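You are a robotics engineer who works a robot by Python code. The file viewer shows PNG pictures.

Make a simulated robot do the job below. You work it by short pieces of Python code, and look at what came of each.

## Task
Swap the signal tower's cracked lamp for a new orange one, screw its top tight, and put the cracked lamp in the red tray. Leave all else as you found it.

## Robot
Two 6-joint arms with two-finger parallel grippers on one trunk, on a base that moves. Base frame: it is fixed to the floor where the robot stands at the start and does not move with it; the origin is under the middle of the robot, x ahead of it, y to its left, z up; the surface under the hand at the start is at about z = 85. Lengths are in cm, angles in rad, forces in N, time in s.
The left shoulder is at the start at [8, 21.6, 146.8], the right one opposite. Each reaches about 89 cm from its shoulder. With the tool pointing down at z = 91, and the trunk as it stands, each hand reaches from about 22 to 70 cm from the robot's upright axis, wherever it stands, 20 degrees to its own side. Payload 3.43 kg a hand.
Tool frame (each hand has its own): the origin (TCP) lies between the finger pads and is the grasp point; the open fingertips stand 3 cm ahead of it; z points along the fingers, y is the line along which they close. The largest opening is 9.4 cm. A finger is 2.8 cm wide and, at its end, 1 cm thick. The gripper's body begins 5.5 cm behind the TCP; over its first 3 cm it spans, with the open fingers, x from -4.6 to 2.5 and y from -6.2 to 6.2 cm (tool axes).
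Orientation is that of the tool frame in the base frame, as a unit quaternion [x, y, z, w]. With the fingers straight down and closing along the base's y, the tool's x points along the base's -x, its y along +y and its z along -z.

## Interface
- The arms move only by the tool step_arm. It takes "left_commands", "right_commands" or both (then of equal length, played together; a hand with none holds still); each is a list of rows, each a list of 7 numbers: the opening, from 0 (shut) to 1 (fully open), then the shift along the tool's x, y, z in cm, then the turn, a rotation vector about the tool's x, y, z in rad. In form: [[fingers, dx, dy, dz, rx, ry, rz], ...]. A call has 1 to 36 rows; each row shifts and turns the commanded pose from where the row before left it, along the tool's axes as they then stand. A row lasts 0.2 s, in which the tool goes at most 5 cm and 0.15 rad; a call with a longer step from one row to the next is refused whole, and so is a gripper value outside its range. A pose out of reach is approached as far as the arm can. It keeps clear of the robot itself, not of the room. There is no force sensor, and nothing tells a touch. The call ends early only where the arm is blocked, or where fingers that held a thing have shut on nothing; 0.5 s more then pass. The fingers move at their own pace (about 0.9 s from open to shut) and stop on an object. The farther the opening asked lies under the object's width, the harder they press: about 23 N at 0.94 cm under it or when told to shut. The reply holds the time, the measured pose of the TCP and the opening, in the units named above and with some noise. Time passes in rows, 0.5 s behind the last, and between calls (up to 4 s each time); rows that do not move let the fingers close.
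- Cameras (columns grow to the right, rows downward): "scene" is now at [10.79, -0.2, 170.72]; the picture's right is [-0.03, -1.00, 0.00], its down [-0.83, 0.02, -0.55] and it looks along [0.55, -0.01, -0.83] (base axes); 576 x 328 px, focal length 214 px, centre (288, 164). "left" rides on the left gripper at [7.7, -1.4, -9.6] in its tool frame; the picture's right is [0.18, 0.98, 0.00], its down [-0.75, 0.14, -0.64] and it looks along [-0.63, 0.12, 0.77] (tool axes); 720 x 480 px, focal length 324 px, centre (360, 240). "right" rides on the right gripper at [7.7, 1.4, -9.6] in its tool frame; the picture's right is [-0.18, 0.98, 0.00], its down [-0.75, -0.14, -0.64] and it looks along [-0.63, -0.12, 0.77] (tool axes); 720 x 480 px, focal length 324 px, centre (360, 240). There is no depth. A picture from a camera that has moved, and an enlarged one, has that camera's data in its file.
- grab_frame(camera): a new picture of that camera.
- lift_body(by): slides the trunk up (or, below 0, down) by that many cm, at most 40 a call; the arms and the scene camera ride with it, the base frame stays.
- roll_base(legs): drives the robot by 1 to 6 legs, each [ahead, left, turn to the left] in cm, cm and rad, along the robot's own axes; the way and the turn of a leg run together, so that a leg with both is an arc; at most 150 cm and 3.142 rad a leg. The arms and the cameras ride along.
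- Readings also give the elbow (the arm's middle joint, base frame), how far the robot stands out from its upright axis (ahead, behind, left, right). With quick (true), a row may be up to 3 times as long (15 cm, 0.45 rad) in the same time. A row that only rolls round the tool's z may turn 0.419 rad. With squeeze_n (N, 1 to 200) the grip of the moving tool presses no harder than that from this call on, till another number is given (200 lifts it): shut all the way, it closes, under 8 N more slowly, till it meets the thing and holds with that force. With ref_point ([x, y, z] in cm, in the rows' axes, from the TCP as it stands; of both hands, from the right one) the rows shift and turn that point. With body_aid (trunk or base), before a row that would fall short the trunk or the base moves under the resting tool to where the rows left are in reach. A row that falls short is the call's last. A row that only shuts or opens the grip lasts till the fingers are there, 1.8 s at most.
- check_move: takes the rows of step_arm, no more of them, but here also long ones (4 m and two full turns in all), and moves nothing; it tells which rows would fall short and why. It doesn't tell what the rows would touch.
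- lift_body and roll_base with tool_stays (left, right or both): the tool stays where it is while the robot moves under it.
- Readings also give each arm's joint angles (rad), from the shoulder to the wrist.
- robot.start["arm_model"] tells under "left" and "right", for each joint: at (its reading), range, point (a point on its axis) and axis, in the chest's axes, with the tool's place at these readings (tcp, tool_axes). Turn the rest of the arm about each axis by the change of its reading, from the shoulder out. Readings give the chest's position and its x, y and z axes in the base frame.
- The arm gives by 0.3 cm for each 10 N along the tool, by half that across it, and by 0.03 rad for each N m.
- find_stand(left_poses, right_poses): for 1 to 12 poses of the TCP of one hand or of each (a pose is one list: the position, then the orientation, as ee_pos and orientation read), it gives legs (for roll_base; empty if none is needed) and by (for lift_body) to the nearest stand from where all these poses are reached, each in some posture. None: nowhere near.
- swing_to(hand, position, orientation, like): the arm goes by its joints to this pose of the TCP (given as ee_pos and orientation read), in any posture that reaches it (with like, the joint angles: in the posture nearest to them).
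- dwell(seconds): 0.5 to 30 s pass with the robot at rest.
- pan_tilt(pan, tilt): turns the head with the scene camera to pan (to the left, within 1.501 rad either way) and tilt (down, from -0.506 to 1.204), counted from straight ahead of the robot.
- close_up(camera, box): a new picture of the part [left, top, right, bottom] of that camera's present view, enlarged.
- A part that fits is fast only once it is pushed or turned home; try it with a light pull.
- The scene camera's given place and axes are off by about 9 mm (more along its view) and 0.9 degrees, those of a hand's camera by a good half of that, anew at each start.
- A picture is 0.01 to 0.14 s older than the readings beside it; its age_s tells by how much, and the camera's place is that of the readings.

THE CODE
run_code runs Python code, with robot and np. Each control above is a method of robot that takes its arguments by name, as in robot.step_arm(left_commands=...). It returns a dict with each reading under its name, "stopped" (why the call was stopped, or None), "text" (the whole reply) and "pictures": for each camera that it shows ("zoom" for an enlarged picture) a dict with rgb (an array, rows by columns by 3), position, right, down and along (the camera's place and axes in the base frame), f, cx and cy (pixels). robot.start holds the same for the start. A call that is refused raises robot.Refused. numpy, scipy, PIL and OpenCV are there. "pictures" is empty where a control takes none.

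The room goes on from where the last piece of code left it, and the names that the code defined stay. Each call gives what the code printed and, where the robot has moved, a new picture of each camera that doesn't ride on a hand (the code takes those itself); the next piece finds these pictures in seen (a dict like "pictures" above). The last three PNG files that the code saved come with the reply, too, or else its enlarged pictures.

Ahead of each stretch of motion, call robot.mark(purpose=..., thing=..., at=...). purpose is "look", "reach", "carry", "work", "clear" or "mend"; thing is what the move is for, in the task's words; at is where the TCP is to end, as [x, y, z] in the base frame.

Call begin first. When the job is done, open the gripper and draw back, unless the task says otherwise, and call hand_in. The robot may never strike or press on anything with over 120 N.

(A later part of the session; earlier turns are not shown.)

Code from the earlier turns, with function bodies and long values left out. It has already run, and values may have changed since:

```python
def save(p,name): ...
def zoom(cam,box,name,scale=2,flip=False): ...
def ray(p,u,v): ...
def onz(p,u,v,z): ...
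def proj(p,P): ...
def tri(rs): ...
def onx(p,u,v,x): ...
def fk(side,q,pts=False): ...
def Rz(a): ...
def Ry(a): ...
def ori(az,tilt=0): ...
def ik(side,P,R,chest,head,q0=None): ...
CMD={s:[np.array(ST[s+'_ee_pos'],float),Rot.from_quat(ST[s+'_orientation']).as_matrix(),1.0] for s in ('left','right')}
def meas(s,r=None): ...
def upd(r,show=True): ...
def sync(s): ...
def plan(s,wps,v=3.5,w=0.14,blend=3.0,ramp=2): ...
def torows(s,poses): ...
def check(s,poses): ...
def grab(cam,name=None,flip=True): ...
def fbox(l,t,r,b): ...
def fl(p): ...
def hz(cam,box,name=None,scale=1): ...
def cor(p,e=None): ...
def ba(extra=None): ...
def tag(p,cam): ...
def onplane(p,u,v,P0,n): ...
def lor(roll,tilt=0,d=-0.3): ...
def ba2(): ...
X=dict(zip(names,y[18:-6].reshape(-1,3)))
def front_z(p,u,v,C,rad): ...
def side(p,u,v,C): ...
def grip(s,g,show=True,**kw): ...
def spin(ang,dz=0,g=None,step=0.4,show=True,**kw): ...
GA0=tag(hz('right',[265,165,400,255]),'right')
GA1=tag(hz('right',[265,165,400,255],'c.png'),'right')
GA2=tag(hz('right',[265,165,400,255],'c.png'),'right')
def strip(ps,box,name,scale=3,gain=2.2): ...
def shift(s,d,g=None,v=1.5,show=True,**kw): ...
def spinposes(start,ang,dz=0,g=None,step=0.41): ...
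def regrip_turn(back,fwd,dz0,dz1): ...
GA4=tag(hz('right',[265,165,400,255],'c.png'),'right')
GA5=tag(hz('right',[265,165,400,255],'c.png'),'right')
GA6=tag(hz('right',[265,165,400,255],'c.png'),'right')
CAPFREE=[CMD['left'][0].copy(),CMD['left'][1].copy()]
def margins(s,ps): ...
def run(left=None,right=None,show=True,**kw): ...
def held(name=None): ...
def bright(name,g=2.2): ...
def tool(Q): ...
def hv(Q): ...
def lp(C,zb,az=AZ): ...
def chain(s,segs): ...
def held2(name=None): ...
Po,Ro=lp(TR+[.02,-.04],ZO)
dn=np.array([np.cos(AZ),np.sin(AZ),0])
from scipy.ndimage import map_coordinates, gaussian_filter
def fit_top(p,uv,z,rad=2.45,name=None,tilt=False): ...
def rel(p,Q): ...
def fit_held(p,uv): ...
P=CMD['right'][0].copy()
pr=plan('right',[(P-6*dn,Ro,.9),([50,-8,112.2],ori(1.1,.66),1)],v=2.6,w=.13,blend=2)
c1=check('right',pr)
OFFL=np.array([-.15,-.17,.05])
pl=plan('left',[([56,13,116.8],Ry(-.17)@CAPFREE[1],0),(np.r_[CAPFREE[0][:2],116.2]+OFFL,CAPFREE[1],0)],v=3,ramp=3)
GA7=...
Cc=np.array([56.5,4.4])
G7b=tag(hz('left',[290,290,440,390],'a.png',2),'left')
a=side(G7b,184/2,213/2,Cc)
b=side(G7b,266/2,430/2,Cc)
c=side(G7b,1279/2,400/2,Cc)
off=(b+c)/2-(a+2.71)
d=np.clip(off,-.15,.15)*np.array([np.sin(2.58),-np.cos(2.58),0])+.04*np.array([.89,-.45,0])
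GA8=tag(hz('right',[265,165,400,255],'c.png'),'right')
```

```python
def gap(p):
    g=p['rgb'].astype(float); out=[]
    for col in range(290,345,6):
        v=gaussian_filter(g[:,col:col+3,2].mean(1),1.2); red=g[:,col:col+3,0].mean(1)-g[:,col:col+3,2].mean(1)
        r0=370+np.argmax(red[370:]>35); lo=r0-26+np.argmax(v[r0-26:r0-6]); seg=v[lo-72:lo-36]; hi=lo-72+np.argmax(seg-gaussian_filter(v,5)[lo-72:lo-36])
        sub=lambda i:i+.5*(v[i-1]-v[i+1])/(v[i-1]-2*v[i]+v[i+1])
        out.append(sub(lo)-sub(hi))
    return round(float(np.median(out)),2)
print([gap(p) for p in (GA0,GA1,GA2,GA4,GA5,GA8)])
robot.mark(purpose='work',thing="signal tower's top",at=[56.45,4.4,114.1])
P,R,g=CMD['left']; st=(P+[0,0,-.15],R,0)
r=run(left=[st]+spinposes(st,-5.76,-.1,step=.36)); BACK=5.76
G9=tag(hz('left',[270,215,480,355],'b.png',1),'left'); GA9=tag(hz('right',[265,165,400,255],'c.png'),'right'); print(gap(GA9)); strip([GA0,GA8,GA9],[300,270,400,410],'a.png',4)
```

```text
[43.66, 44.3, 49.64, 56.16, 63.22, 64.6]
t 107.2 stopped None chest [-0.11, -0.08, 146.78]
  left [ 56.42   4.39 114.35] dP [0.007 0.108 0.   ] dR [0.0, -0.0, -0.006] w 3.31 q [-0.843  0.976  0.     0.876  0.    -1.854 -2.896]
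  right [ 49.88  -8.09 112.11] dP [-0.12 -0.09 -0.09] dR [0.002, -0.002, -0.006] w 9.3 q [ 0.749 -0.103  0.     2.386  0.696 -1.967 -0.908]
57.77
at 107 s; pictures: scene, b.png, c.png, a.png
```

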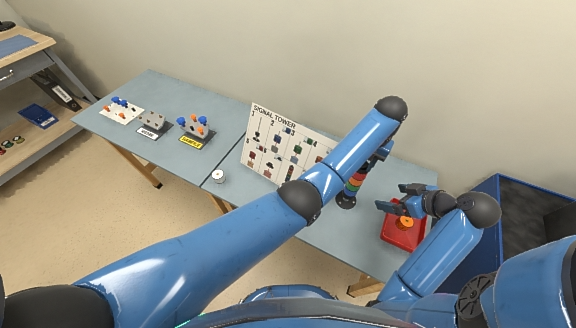

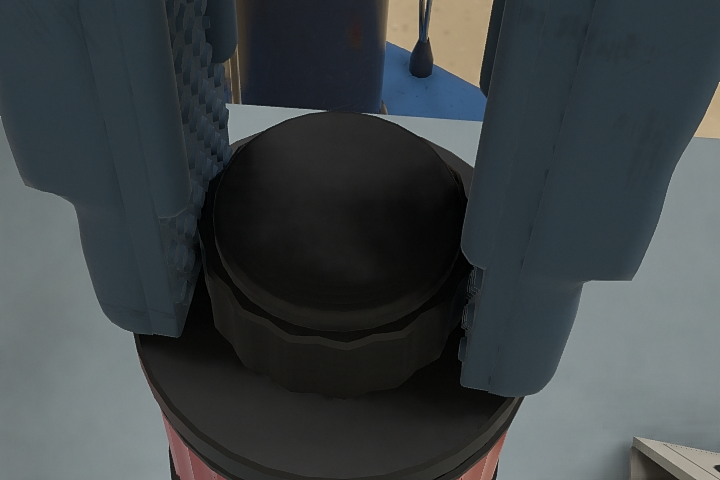

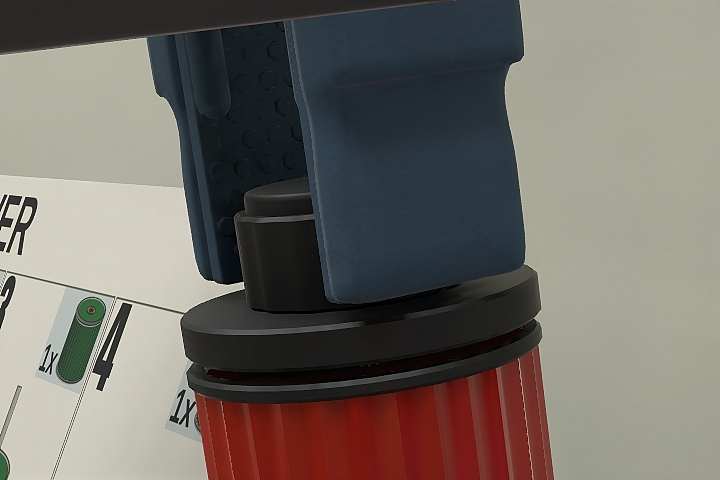

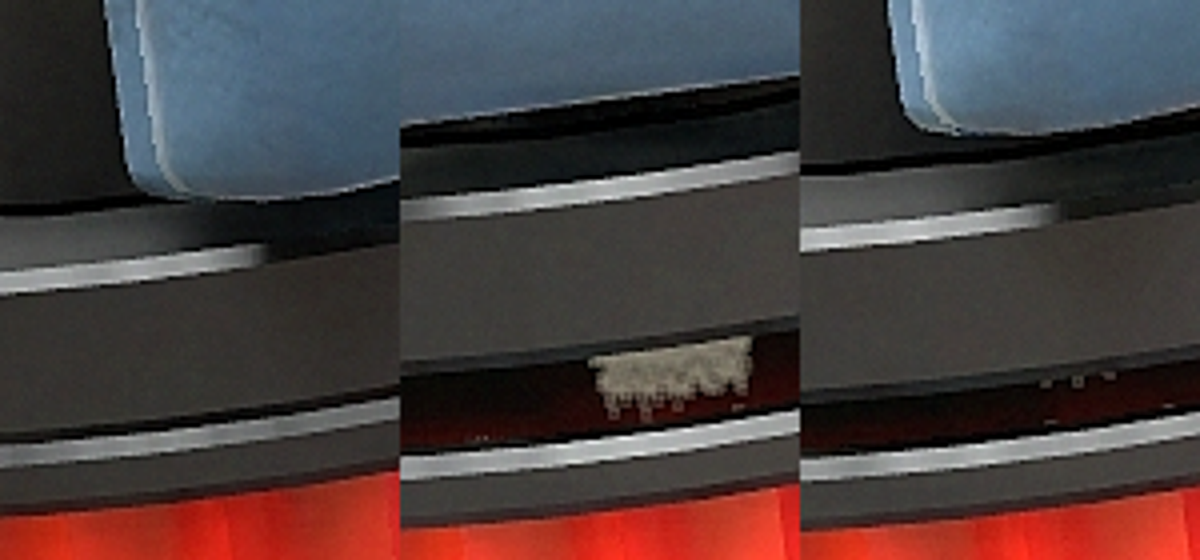

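```python
def regrip_turn2(back,fwd,dz0,dz1,step=.41):
    P,R,g=CMD['left']; ps=[(P,R,.48)]
    ps+=spinposes(ps[-1],back,dz0); ps.append(ps[-1][:2]+(0,))
    r=run(left=ps)
    if r.get('bad'): return r
    return run(left=spinposes(CMD['left'],fwd,dz1,step=step))
r=regrip_turn2(5.76,-5.76,0,-.09); BACK+=5.76
GA10=tag(hz('right',[265,165,400,255]),'right'); g10=gap(GA10); print(g10)
if not r.get('bad') and 49.5<g10<52.5:
    r=regrip_turn2(5.76,-5.76,0,-.09); BACK+=5.76
G11=tag(hz('left',[270,215,480,355],'b.png',1),'left'); GA11=tag(hz('right',[265,165,400,255],'c.png'),'right'); print(gap(GA11)); strip([GA0,GA10,GA11],[300,270,400,410],'a.png',4)
```

```text
t 112.4 stopped None chest [0.06, 0.02, 146.89]
  left [ 56.52   4.51 114.1 ] dP [ 0.107  0.228 -0.25 ] dR [0.002, -0.001, -0.008] w 3.25 q [-0.843  0.97   0.     0.883 -0.002 -1.852  2.862]
  right [ 49.93  -8.08 112.1 ] dP [-0.07 -0.08 -0.1 ] dR [0.003, 0.001, -0.005] w 9.3 q [ 0.749 -0.103  0.     2.386  0.696 -1.967 -0.908]
t 115.7 stopped None chest [0.01, -0.02, 146.79]
  left [ 56.39   4.44 113.89] dP [-0.023  0.158 -0.37 ] dR [0.002, -0.0, -0.006] w 3.25 q [-0.845  0.972  0.     0.876  0.    -1.847 -2.896]
  right [ 49.91  -7.91 112.14] dP [-0.09  0.09 -0.06] dR [0.001, 0.0, -0.006] w 9.3 q [ 0.749 -0.103  0.     2.386  0.696 -1.967 -0.908]
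51.13
t 121.4 stopped None chest [0.04, 0.0, 146.89]
  left [ 56.53   4.4  114.01] dP [ 0.117  0.118 -0.25 ] dR [0.0, -0.0, -0.002] w 3.26 q [-0.843  0.976  0.     0.869 -0.002 -1.845  2.868]
  right [ 49.79  -7.97 112.19] dP [-0.21  0.03 -0.01] dR [0.001, 0.0, -0.006] w 9.3 q [ 0.749 -0.103  0.     2.386  0.696 -1.967 -0.908]
t 124.9 stopped None chest [0.07, 0.0, 146.9]
  left [ 56.57   4.52 113.95] dP [ 0.157  0.238 -0.22 ] dR [0.002, -0.0, -0.004] w 3.26 q [-0.843  0.974  0.     0.869 -0.002 -1.843 -2.894]
  right [ 49.81  -7.97 112.17] dP [-0.19  0.03 -0.03] dR [0.003, 0.001, -0.005] w 9.3 q [ 0.749 -0.103  0.     2.386  0.696 -1.967 -0.908]
44.71
at 125 s; pictures: scene, b.png, c.png, a.png
```

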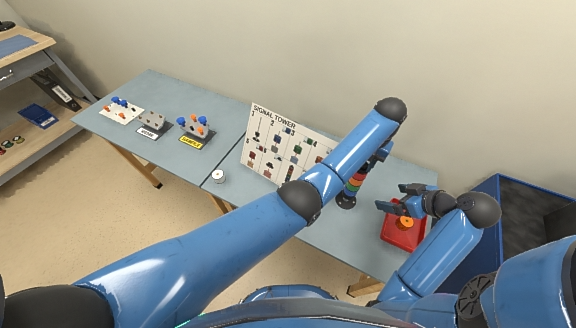

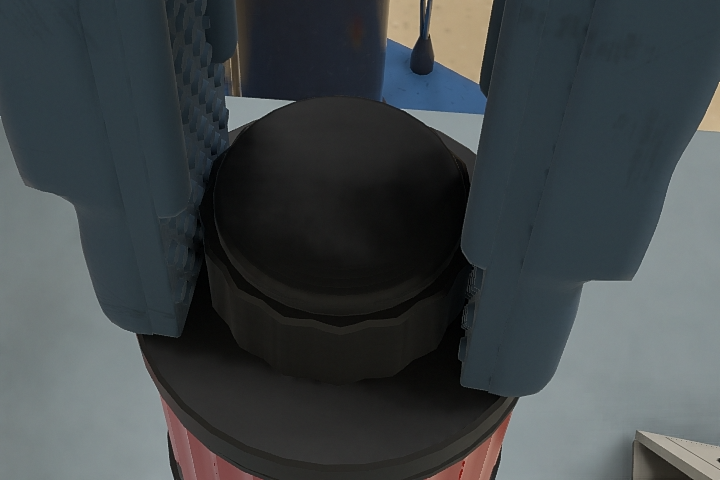

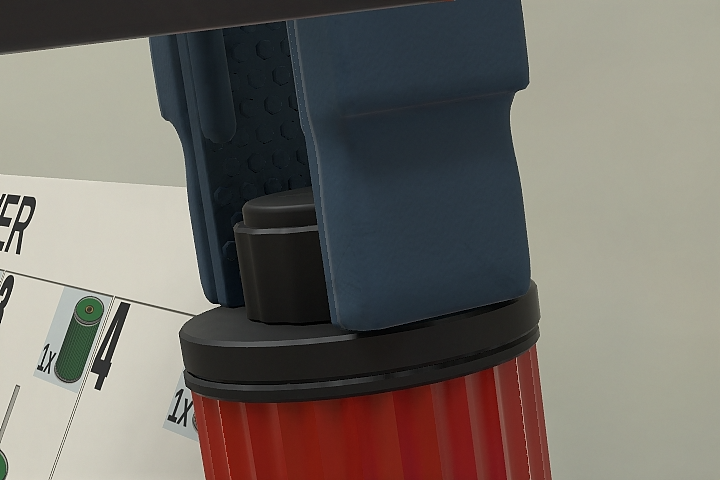

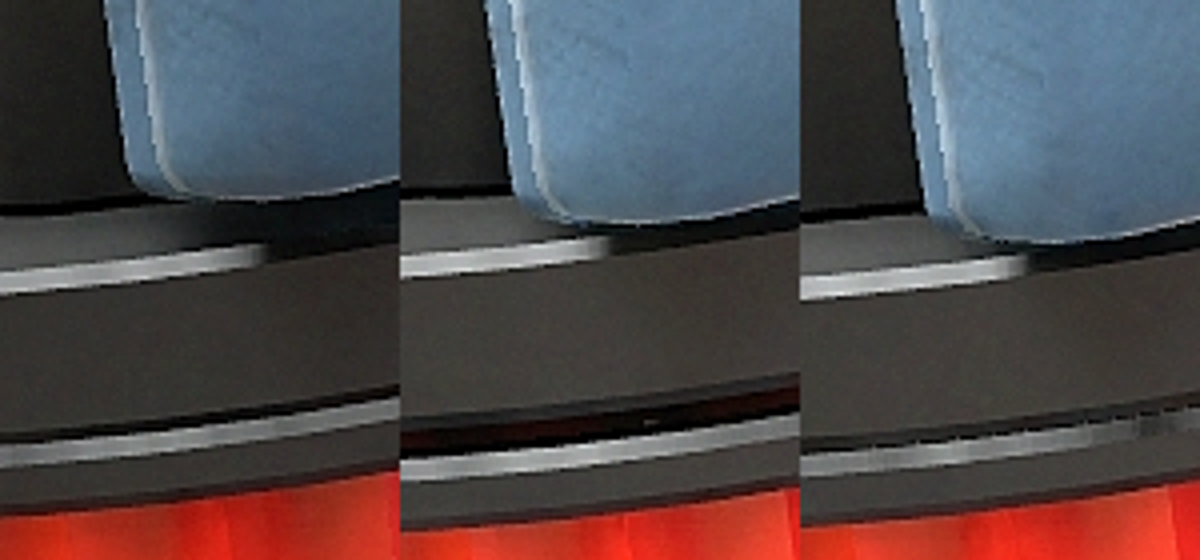

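```python
P,R,g=CMD['left']; ps=[(P,R,.48),(P+[0,0,.2],R,.48)]
ps+=spinposes(ps[-1],3.14); ps.append(ps[-1][:2]+(0,))
r=run(left=ps)
K0=tag(hz('left',[290,280,440,380],'a.png',1),'left'); bright('a.png',1.6); KA0=tag(hz('right',[265,165,400,255]),'right'); print(gap(KA0))
r=run(left=spinposes(CMD['left'],-1.25,-.03,step=.21)); FIN=1.25
K1=tag(hz('left',[290,280,440,380],'b.png',1),'left'); bright('b.png',1.6); KA1=tag(hz('right',[265,165,400,255],'c.png'),'right'); print(gap(KA1))
```

```text
t 128.6 stopped None chest [0.03, 0.02, 146.9]
  left [ 56.61   4.36 114.28] dP [ 0.197  0.078 -0.09 ] dR [0.002, 0.004, -0.004] w 3.26 q [-0.843  0.983  0.     0.862 -0.002 -1.847  0.243]
  right [ 49.79  -7.96 112.19] dP [-0.21  0.04 -0.01] dR [0.001, 0.0, -0.006] w 9.3 q [ 0.749 -0.103  0.     2.386  0.696 -1.967 -0.908]
44.6
t 130.2 stopped None chest [0.03, 0.0, 146.9]
  left [ 56.56   4.31 114.26] dP [ 0.147  0.028 -0.08 ] dR [0.004, -0.001, -0.007] w 3.26 q [-0.845  0.976  0.     0.873 -0.003 -1.848 -1.005]
  right [ 49.78  -7.97 112.19] dP [-0.22  0.03 -0.01] dR [0.004, -0.001, -0.006] w 9.3 q [ 0.749 -0.103  0.     2.386  0.696 -1.967 -0.908]
56.6
at 130 s; pictures: scene, a.png, b.png, c.png
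```

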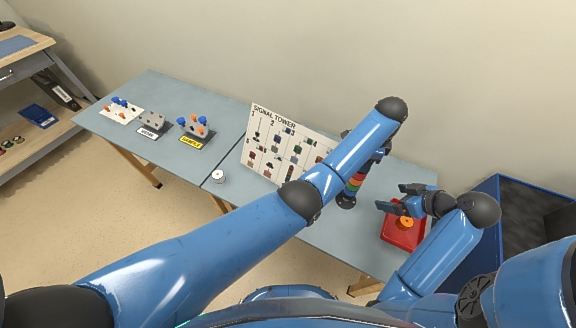

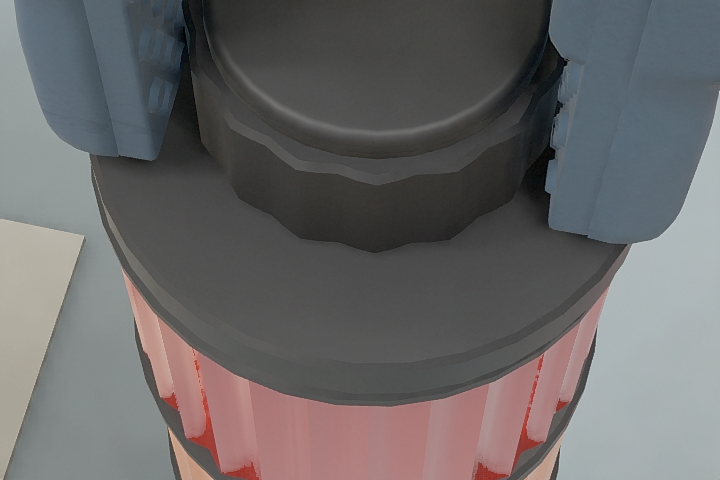

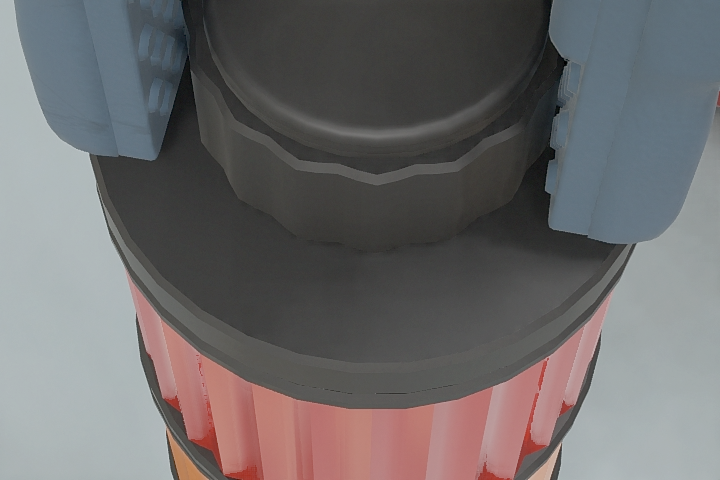

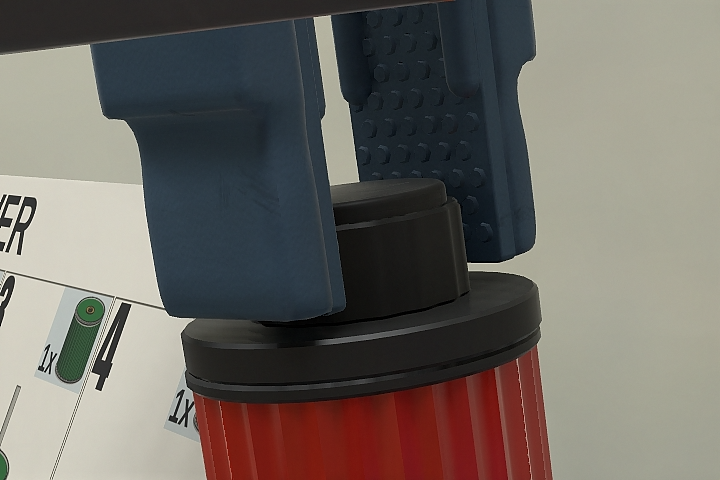

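```python
r=run(left=spinposes(CMD['left'],-.36,0,step=.12)); FIN+=.36
K2=tag(hz('left',[290,280,440,380],'b.png',1),'left'); bright('b.png',1.6); KA2=tag(hz('right',[265,165,400,255],'c.png'),'right'); strip([GA0,KA1,KA2],[300,300,400,410],'a.png',4)
```

```text
t 131.2 stopped None chest [0.02, 0.0, 146.89]
  left [ 56.41   4.38 114.17] dP [-0.003  0.098 -0.17 ] dR [0.0, -0.0, 0.004] w 3.26 q [-0.845  0.976  0.     0.874  0.    -1.848 -1.358]
  right [ 49.77  -7.96 112.18] dP [-0.23  0.04 -0.02] dR [0.001, 0.0, -0.006] w 9.3 q [ 0.749 -0.103  0.     2.386  0.696 -1.967 -0.908]
at 131 s; pictures: scene, b.png, c.png, a.png
```

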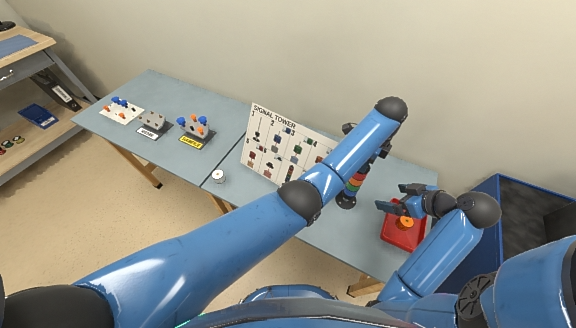

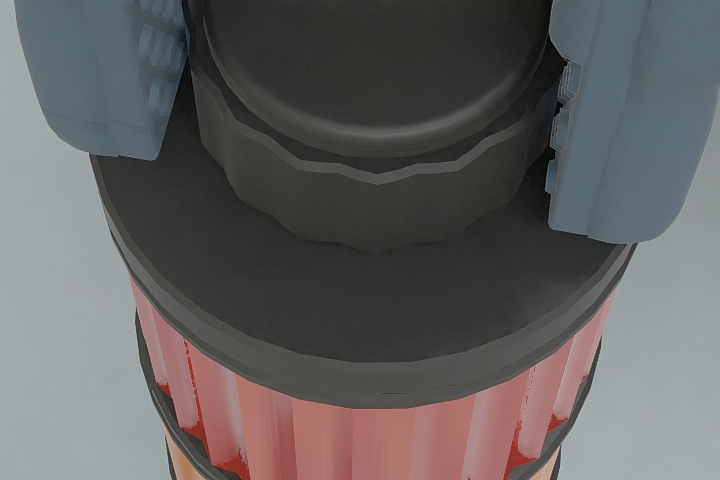

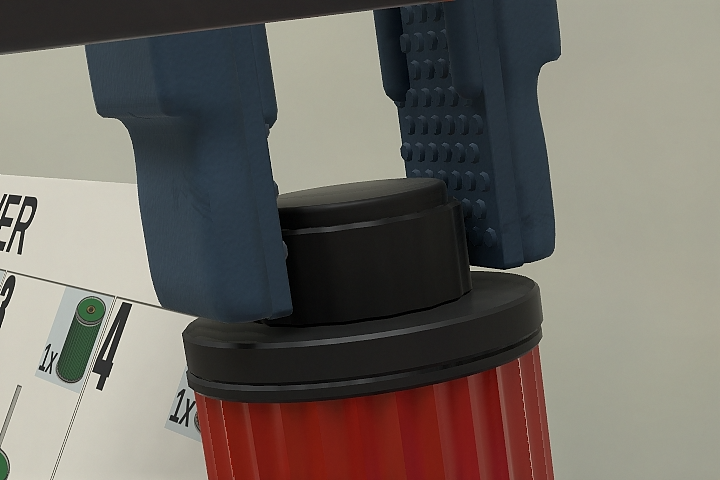

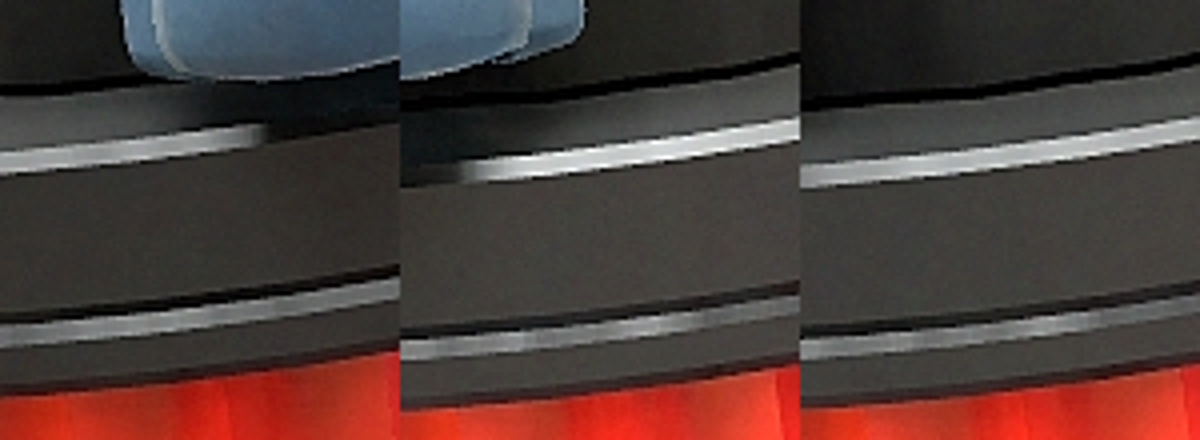

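```python
r=run(left=spinposes(CMD['left'],-.2,0,step=.1)); FIN+=.2
K3=tag(hz('left',[290,280,440,380],'b.png',1),'left'); bright('b.png',1.6); KA3=tag(hz('right',[265,165,400,255],'c.png'),'right')
```

```text
t 132.3 stopped None chest [-0.01, -0.02, 146.9]
  left [ 56.39   4.38 114.17] dP [-0.023  0.098 -0.17 ] dR [0.001, -0.002, 0.003] w 3.26 q [-0.843  0.976  0.     0.874 -0.002 -1.848 -1.557]
  right [ 49.75  -7.99 112.2 ] dP [-0.25  0.01  0.  ] dR [0.003, -0.001, -0.003] w 9.3 q [ 0.749 -0.103  0.     2.386  0.696 -1.967 -0.908]
at 132 s; pictures: scene, b.png, c.png
```

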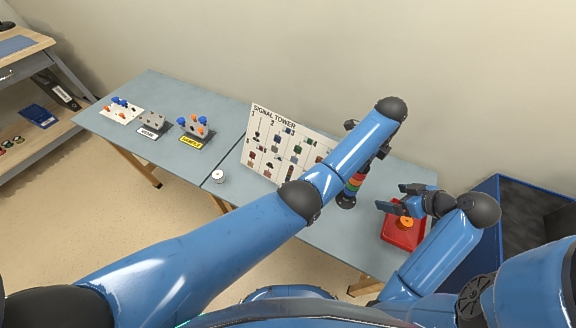

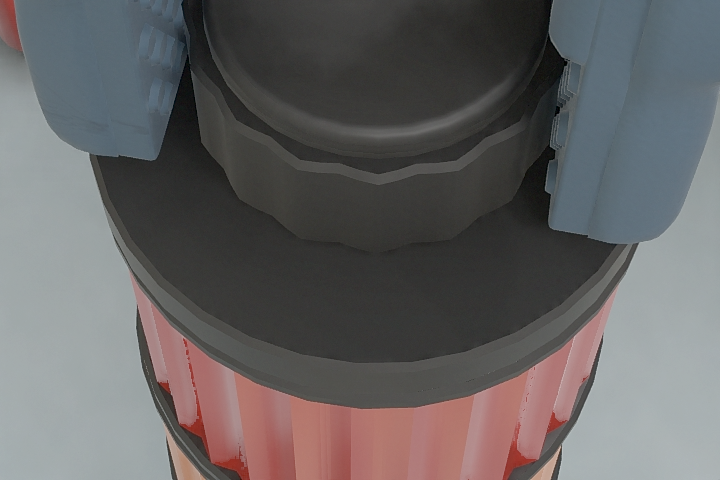

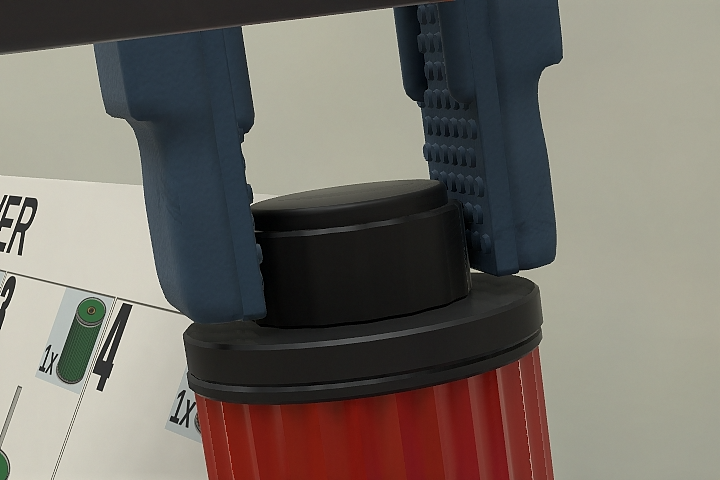

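```python
r=run(left=spinposes(CMD['left'],-.36,0,step=.12)); FIN+=.36
K4=tag(hz('left',[290,280,440,380],'b.png',1),'left'); bright('b.png',1.6); KA4=tag(hz('right',[265,165,400,255],'c.png'),'right'); print(.243-FIN)
KW4=tag(hz('right',[200,190,500,440],'a.png'),'right')
```

```text
t 133.3 stopped None chest [0.06, 0.0, 146.73]
  left [ 56.36   4.37 114.12] dP [-0.053  0.088 -0.22 ] dR [0.0, -0.0, 0.008] w 3.29 q [-0.843  0.976  0.     0.873  0.    -1.847 -1.911]
  right [ 49.83  -8.1  112.14] dP [-0.17 -0.1  -0.06] dR [0.003, -0.001, -0.003] w 9.3 q [ 0.749 -0.103  0.     2.386  0.696 -1.967 -0.908]
-1.927
at 133 s; pictures: scene, b.png, c.png, a.png
```

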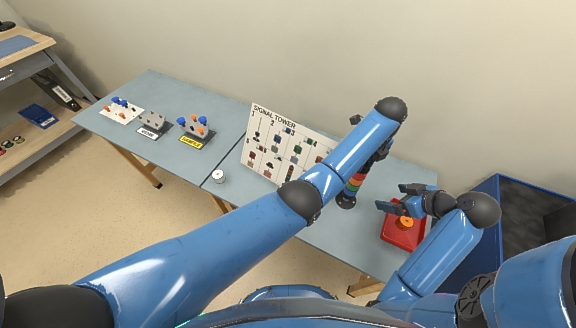

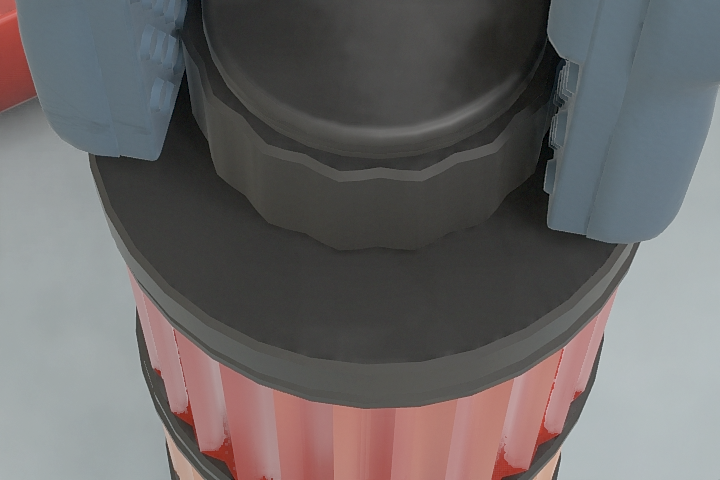

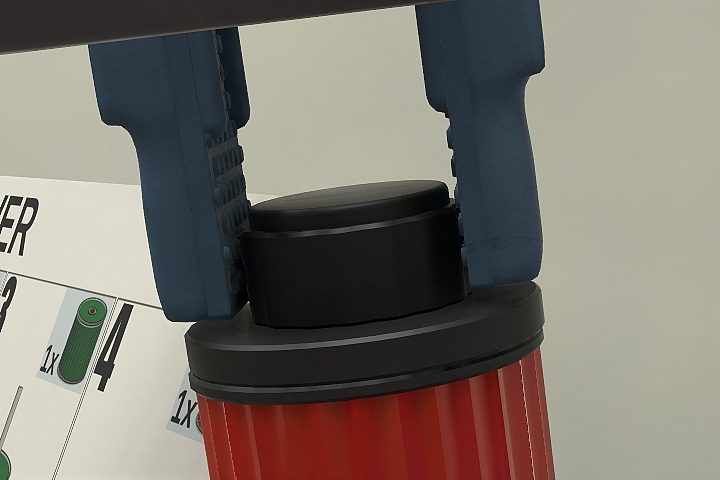

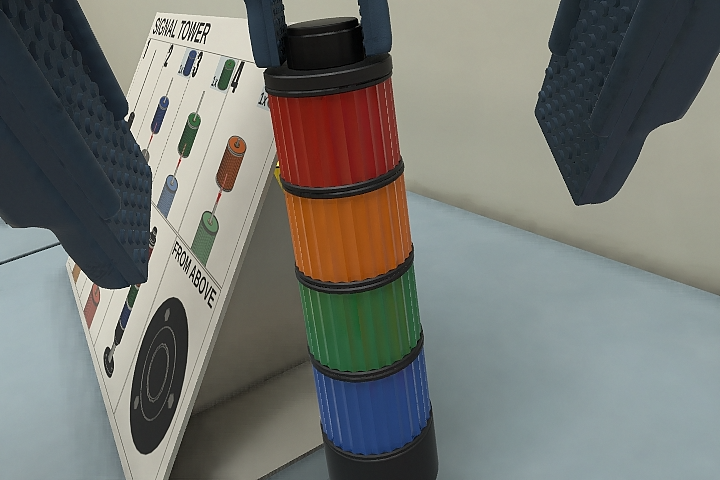

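```python
P,R,g=CMD['left']
robot.mark(purpose='clear',thing="signal tower's top",at=[45,20,117])
sv=CMD['left']; CMD['left']=[P,R,.6]
ps=plan('left',[(P+[0,0,3.3],R,.7),([52,11,117.5],Ry(-.26)@R,.9),([45,20,117],Ry(-.48)@R,1)],v=2.8,blend=1,ramp=3); CMD['left']=sv
margins('left',ps); print([p[0] for p in ps[:5]]); c=check('left',ps)
```

```text
left 11 min [-0.845  0.356  0.     0.892 -0.063 -1.991 -2.165] max [-0.617  0.992  0.     2.052  0.    -1.872 -1.919] err 0.0
[array([ 56.413,   4.282, 115.039]), array([ 56.413,   4.282, 116.437]), array([ 55.712,   5.35 , 117.618]), array([ 54.177,   7.686, 117.569]), array([ 52.642,  10.023, 117.52 ])]
every row is in reach
at 133 s; pictures: scene
```

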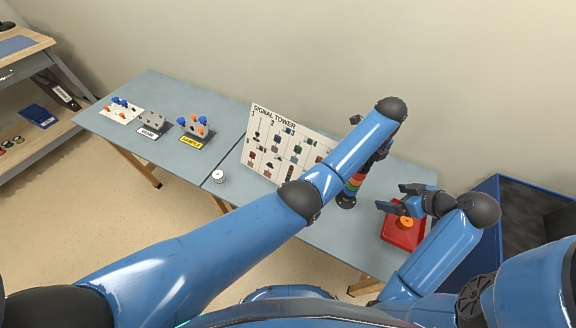

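```python
r=run(left=[(P,R,.6)]+ps)
E1=tag(hz('right',[150,185,570,478],'a.png',2),'right'); E2=tag(zoom('scene',[200,95,445,265],'b.png'),'scene'); E3=tag(zoom('scene',[365,195,445,258],'c.png',1),'scene')
print('white',proj(cor(E2),X['white'])*2,'board',proj(cor(E2),X['bt'])*2,proj(cor(E2),X['bb'])*2)
```

```text
t 136.6 stopped None chest [0.09, 0.03, 146.73]
  left [ 45.09  20.07 116.73] dP [ 0.09  0.07 -0.27] dR [0.002, 0.003, -0.006] w 9.24 q [-0.613  0.356  0.     2.044 -0.024 -1.923 -2.171]
  right [ 49.86  -8.08 112.13] dP [-0.14 -0.08 -0.07] dR [0.003, -0.001, -0.003] w 9.3 q [ 0.749 -0.103  0.     2.386  0.696 -1.967 -0.908]
white [169.342 305.916] board [657.519 195.358] [546.792 434.355]
at 137 s; pictures: scene, a.png, b.png, c.png
```

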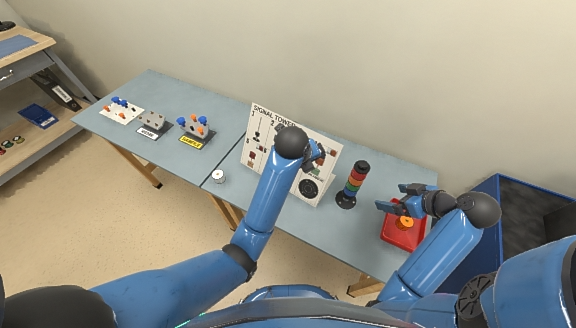

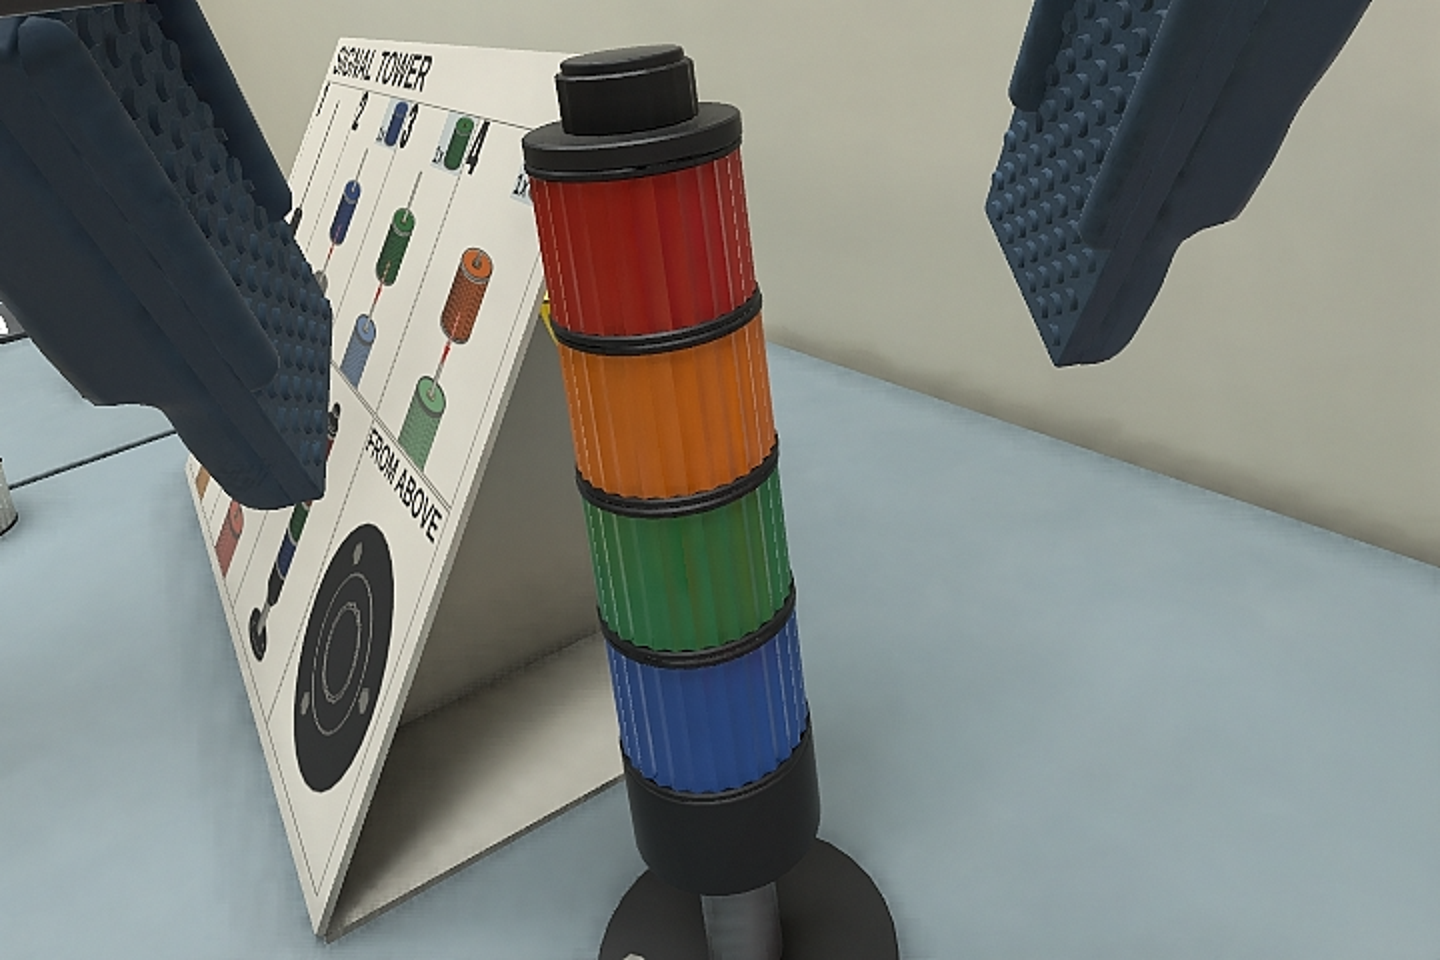

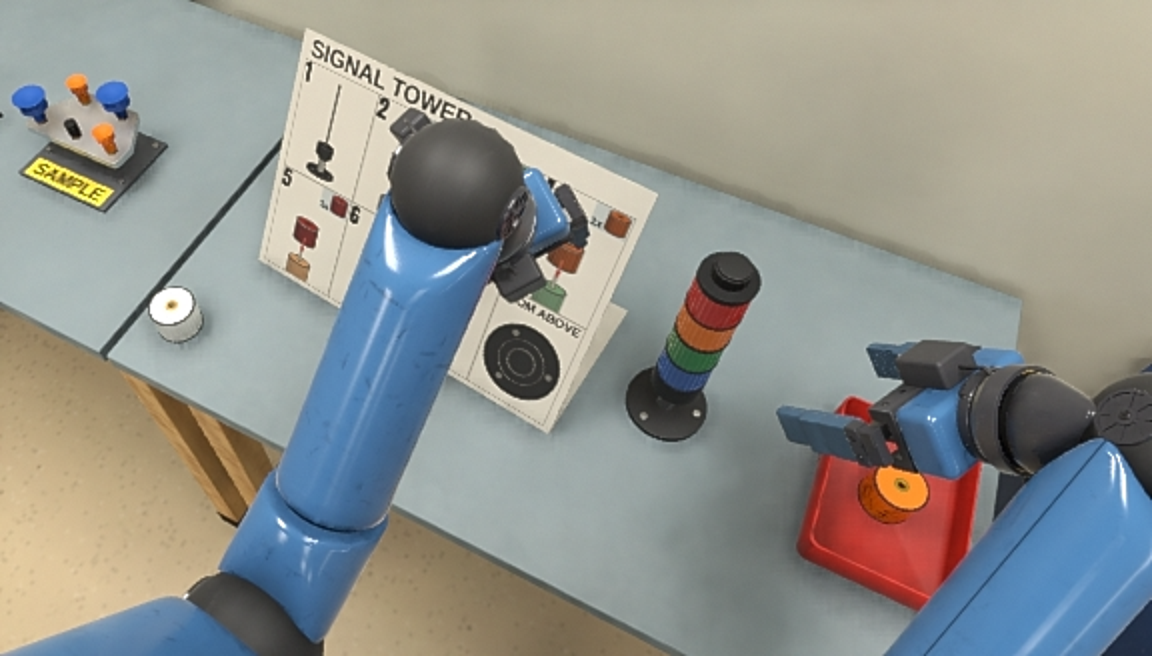

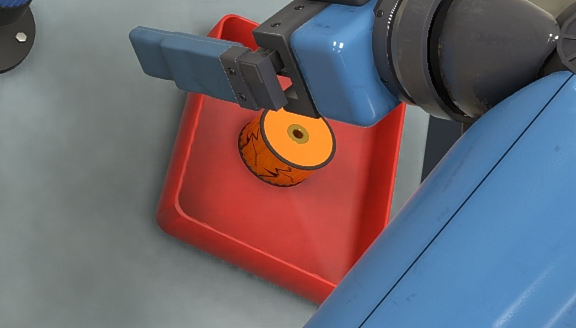

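Request:
hand_in()

```text
Handed in.
```

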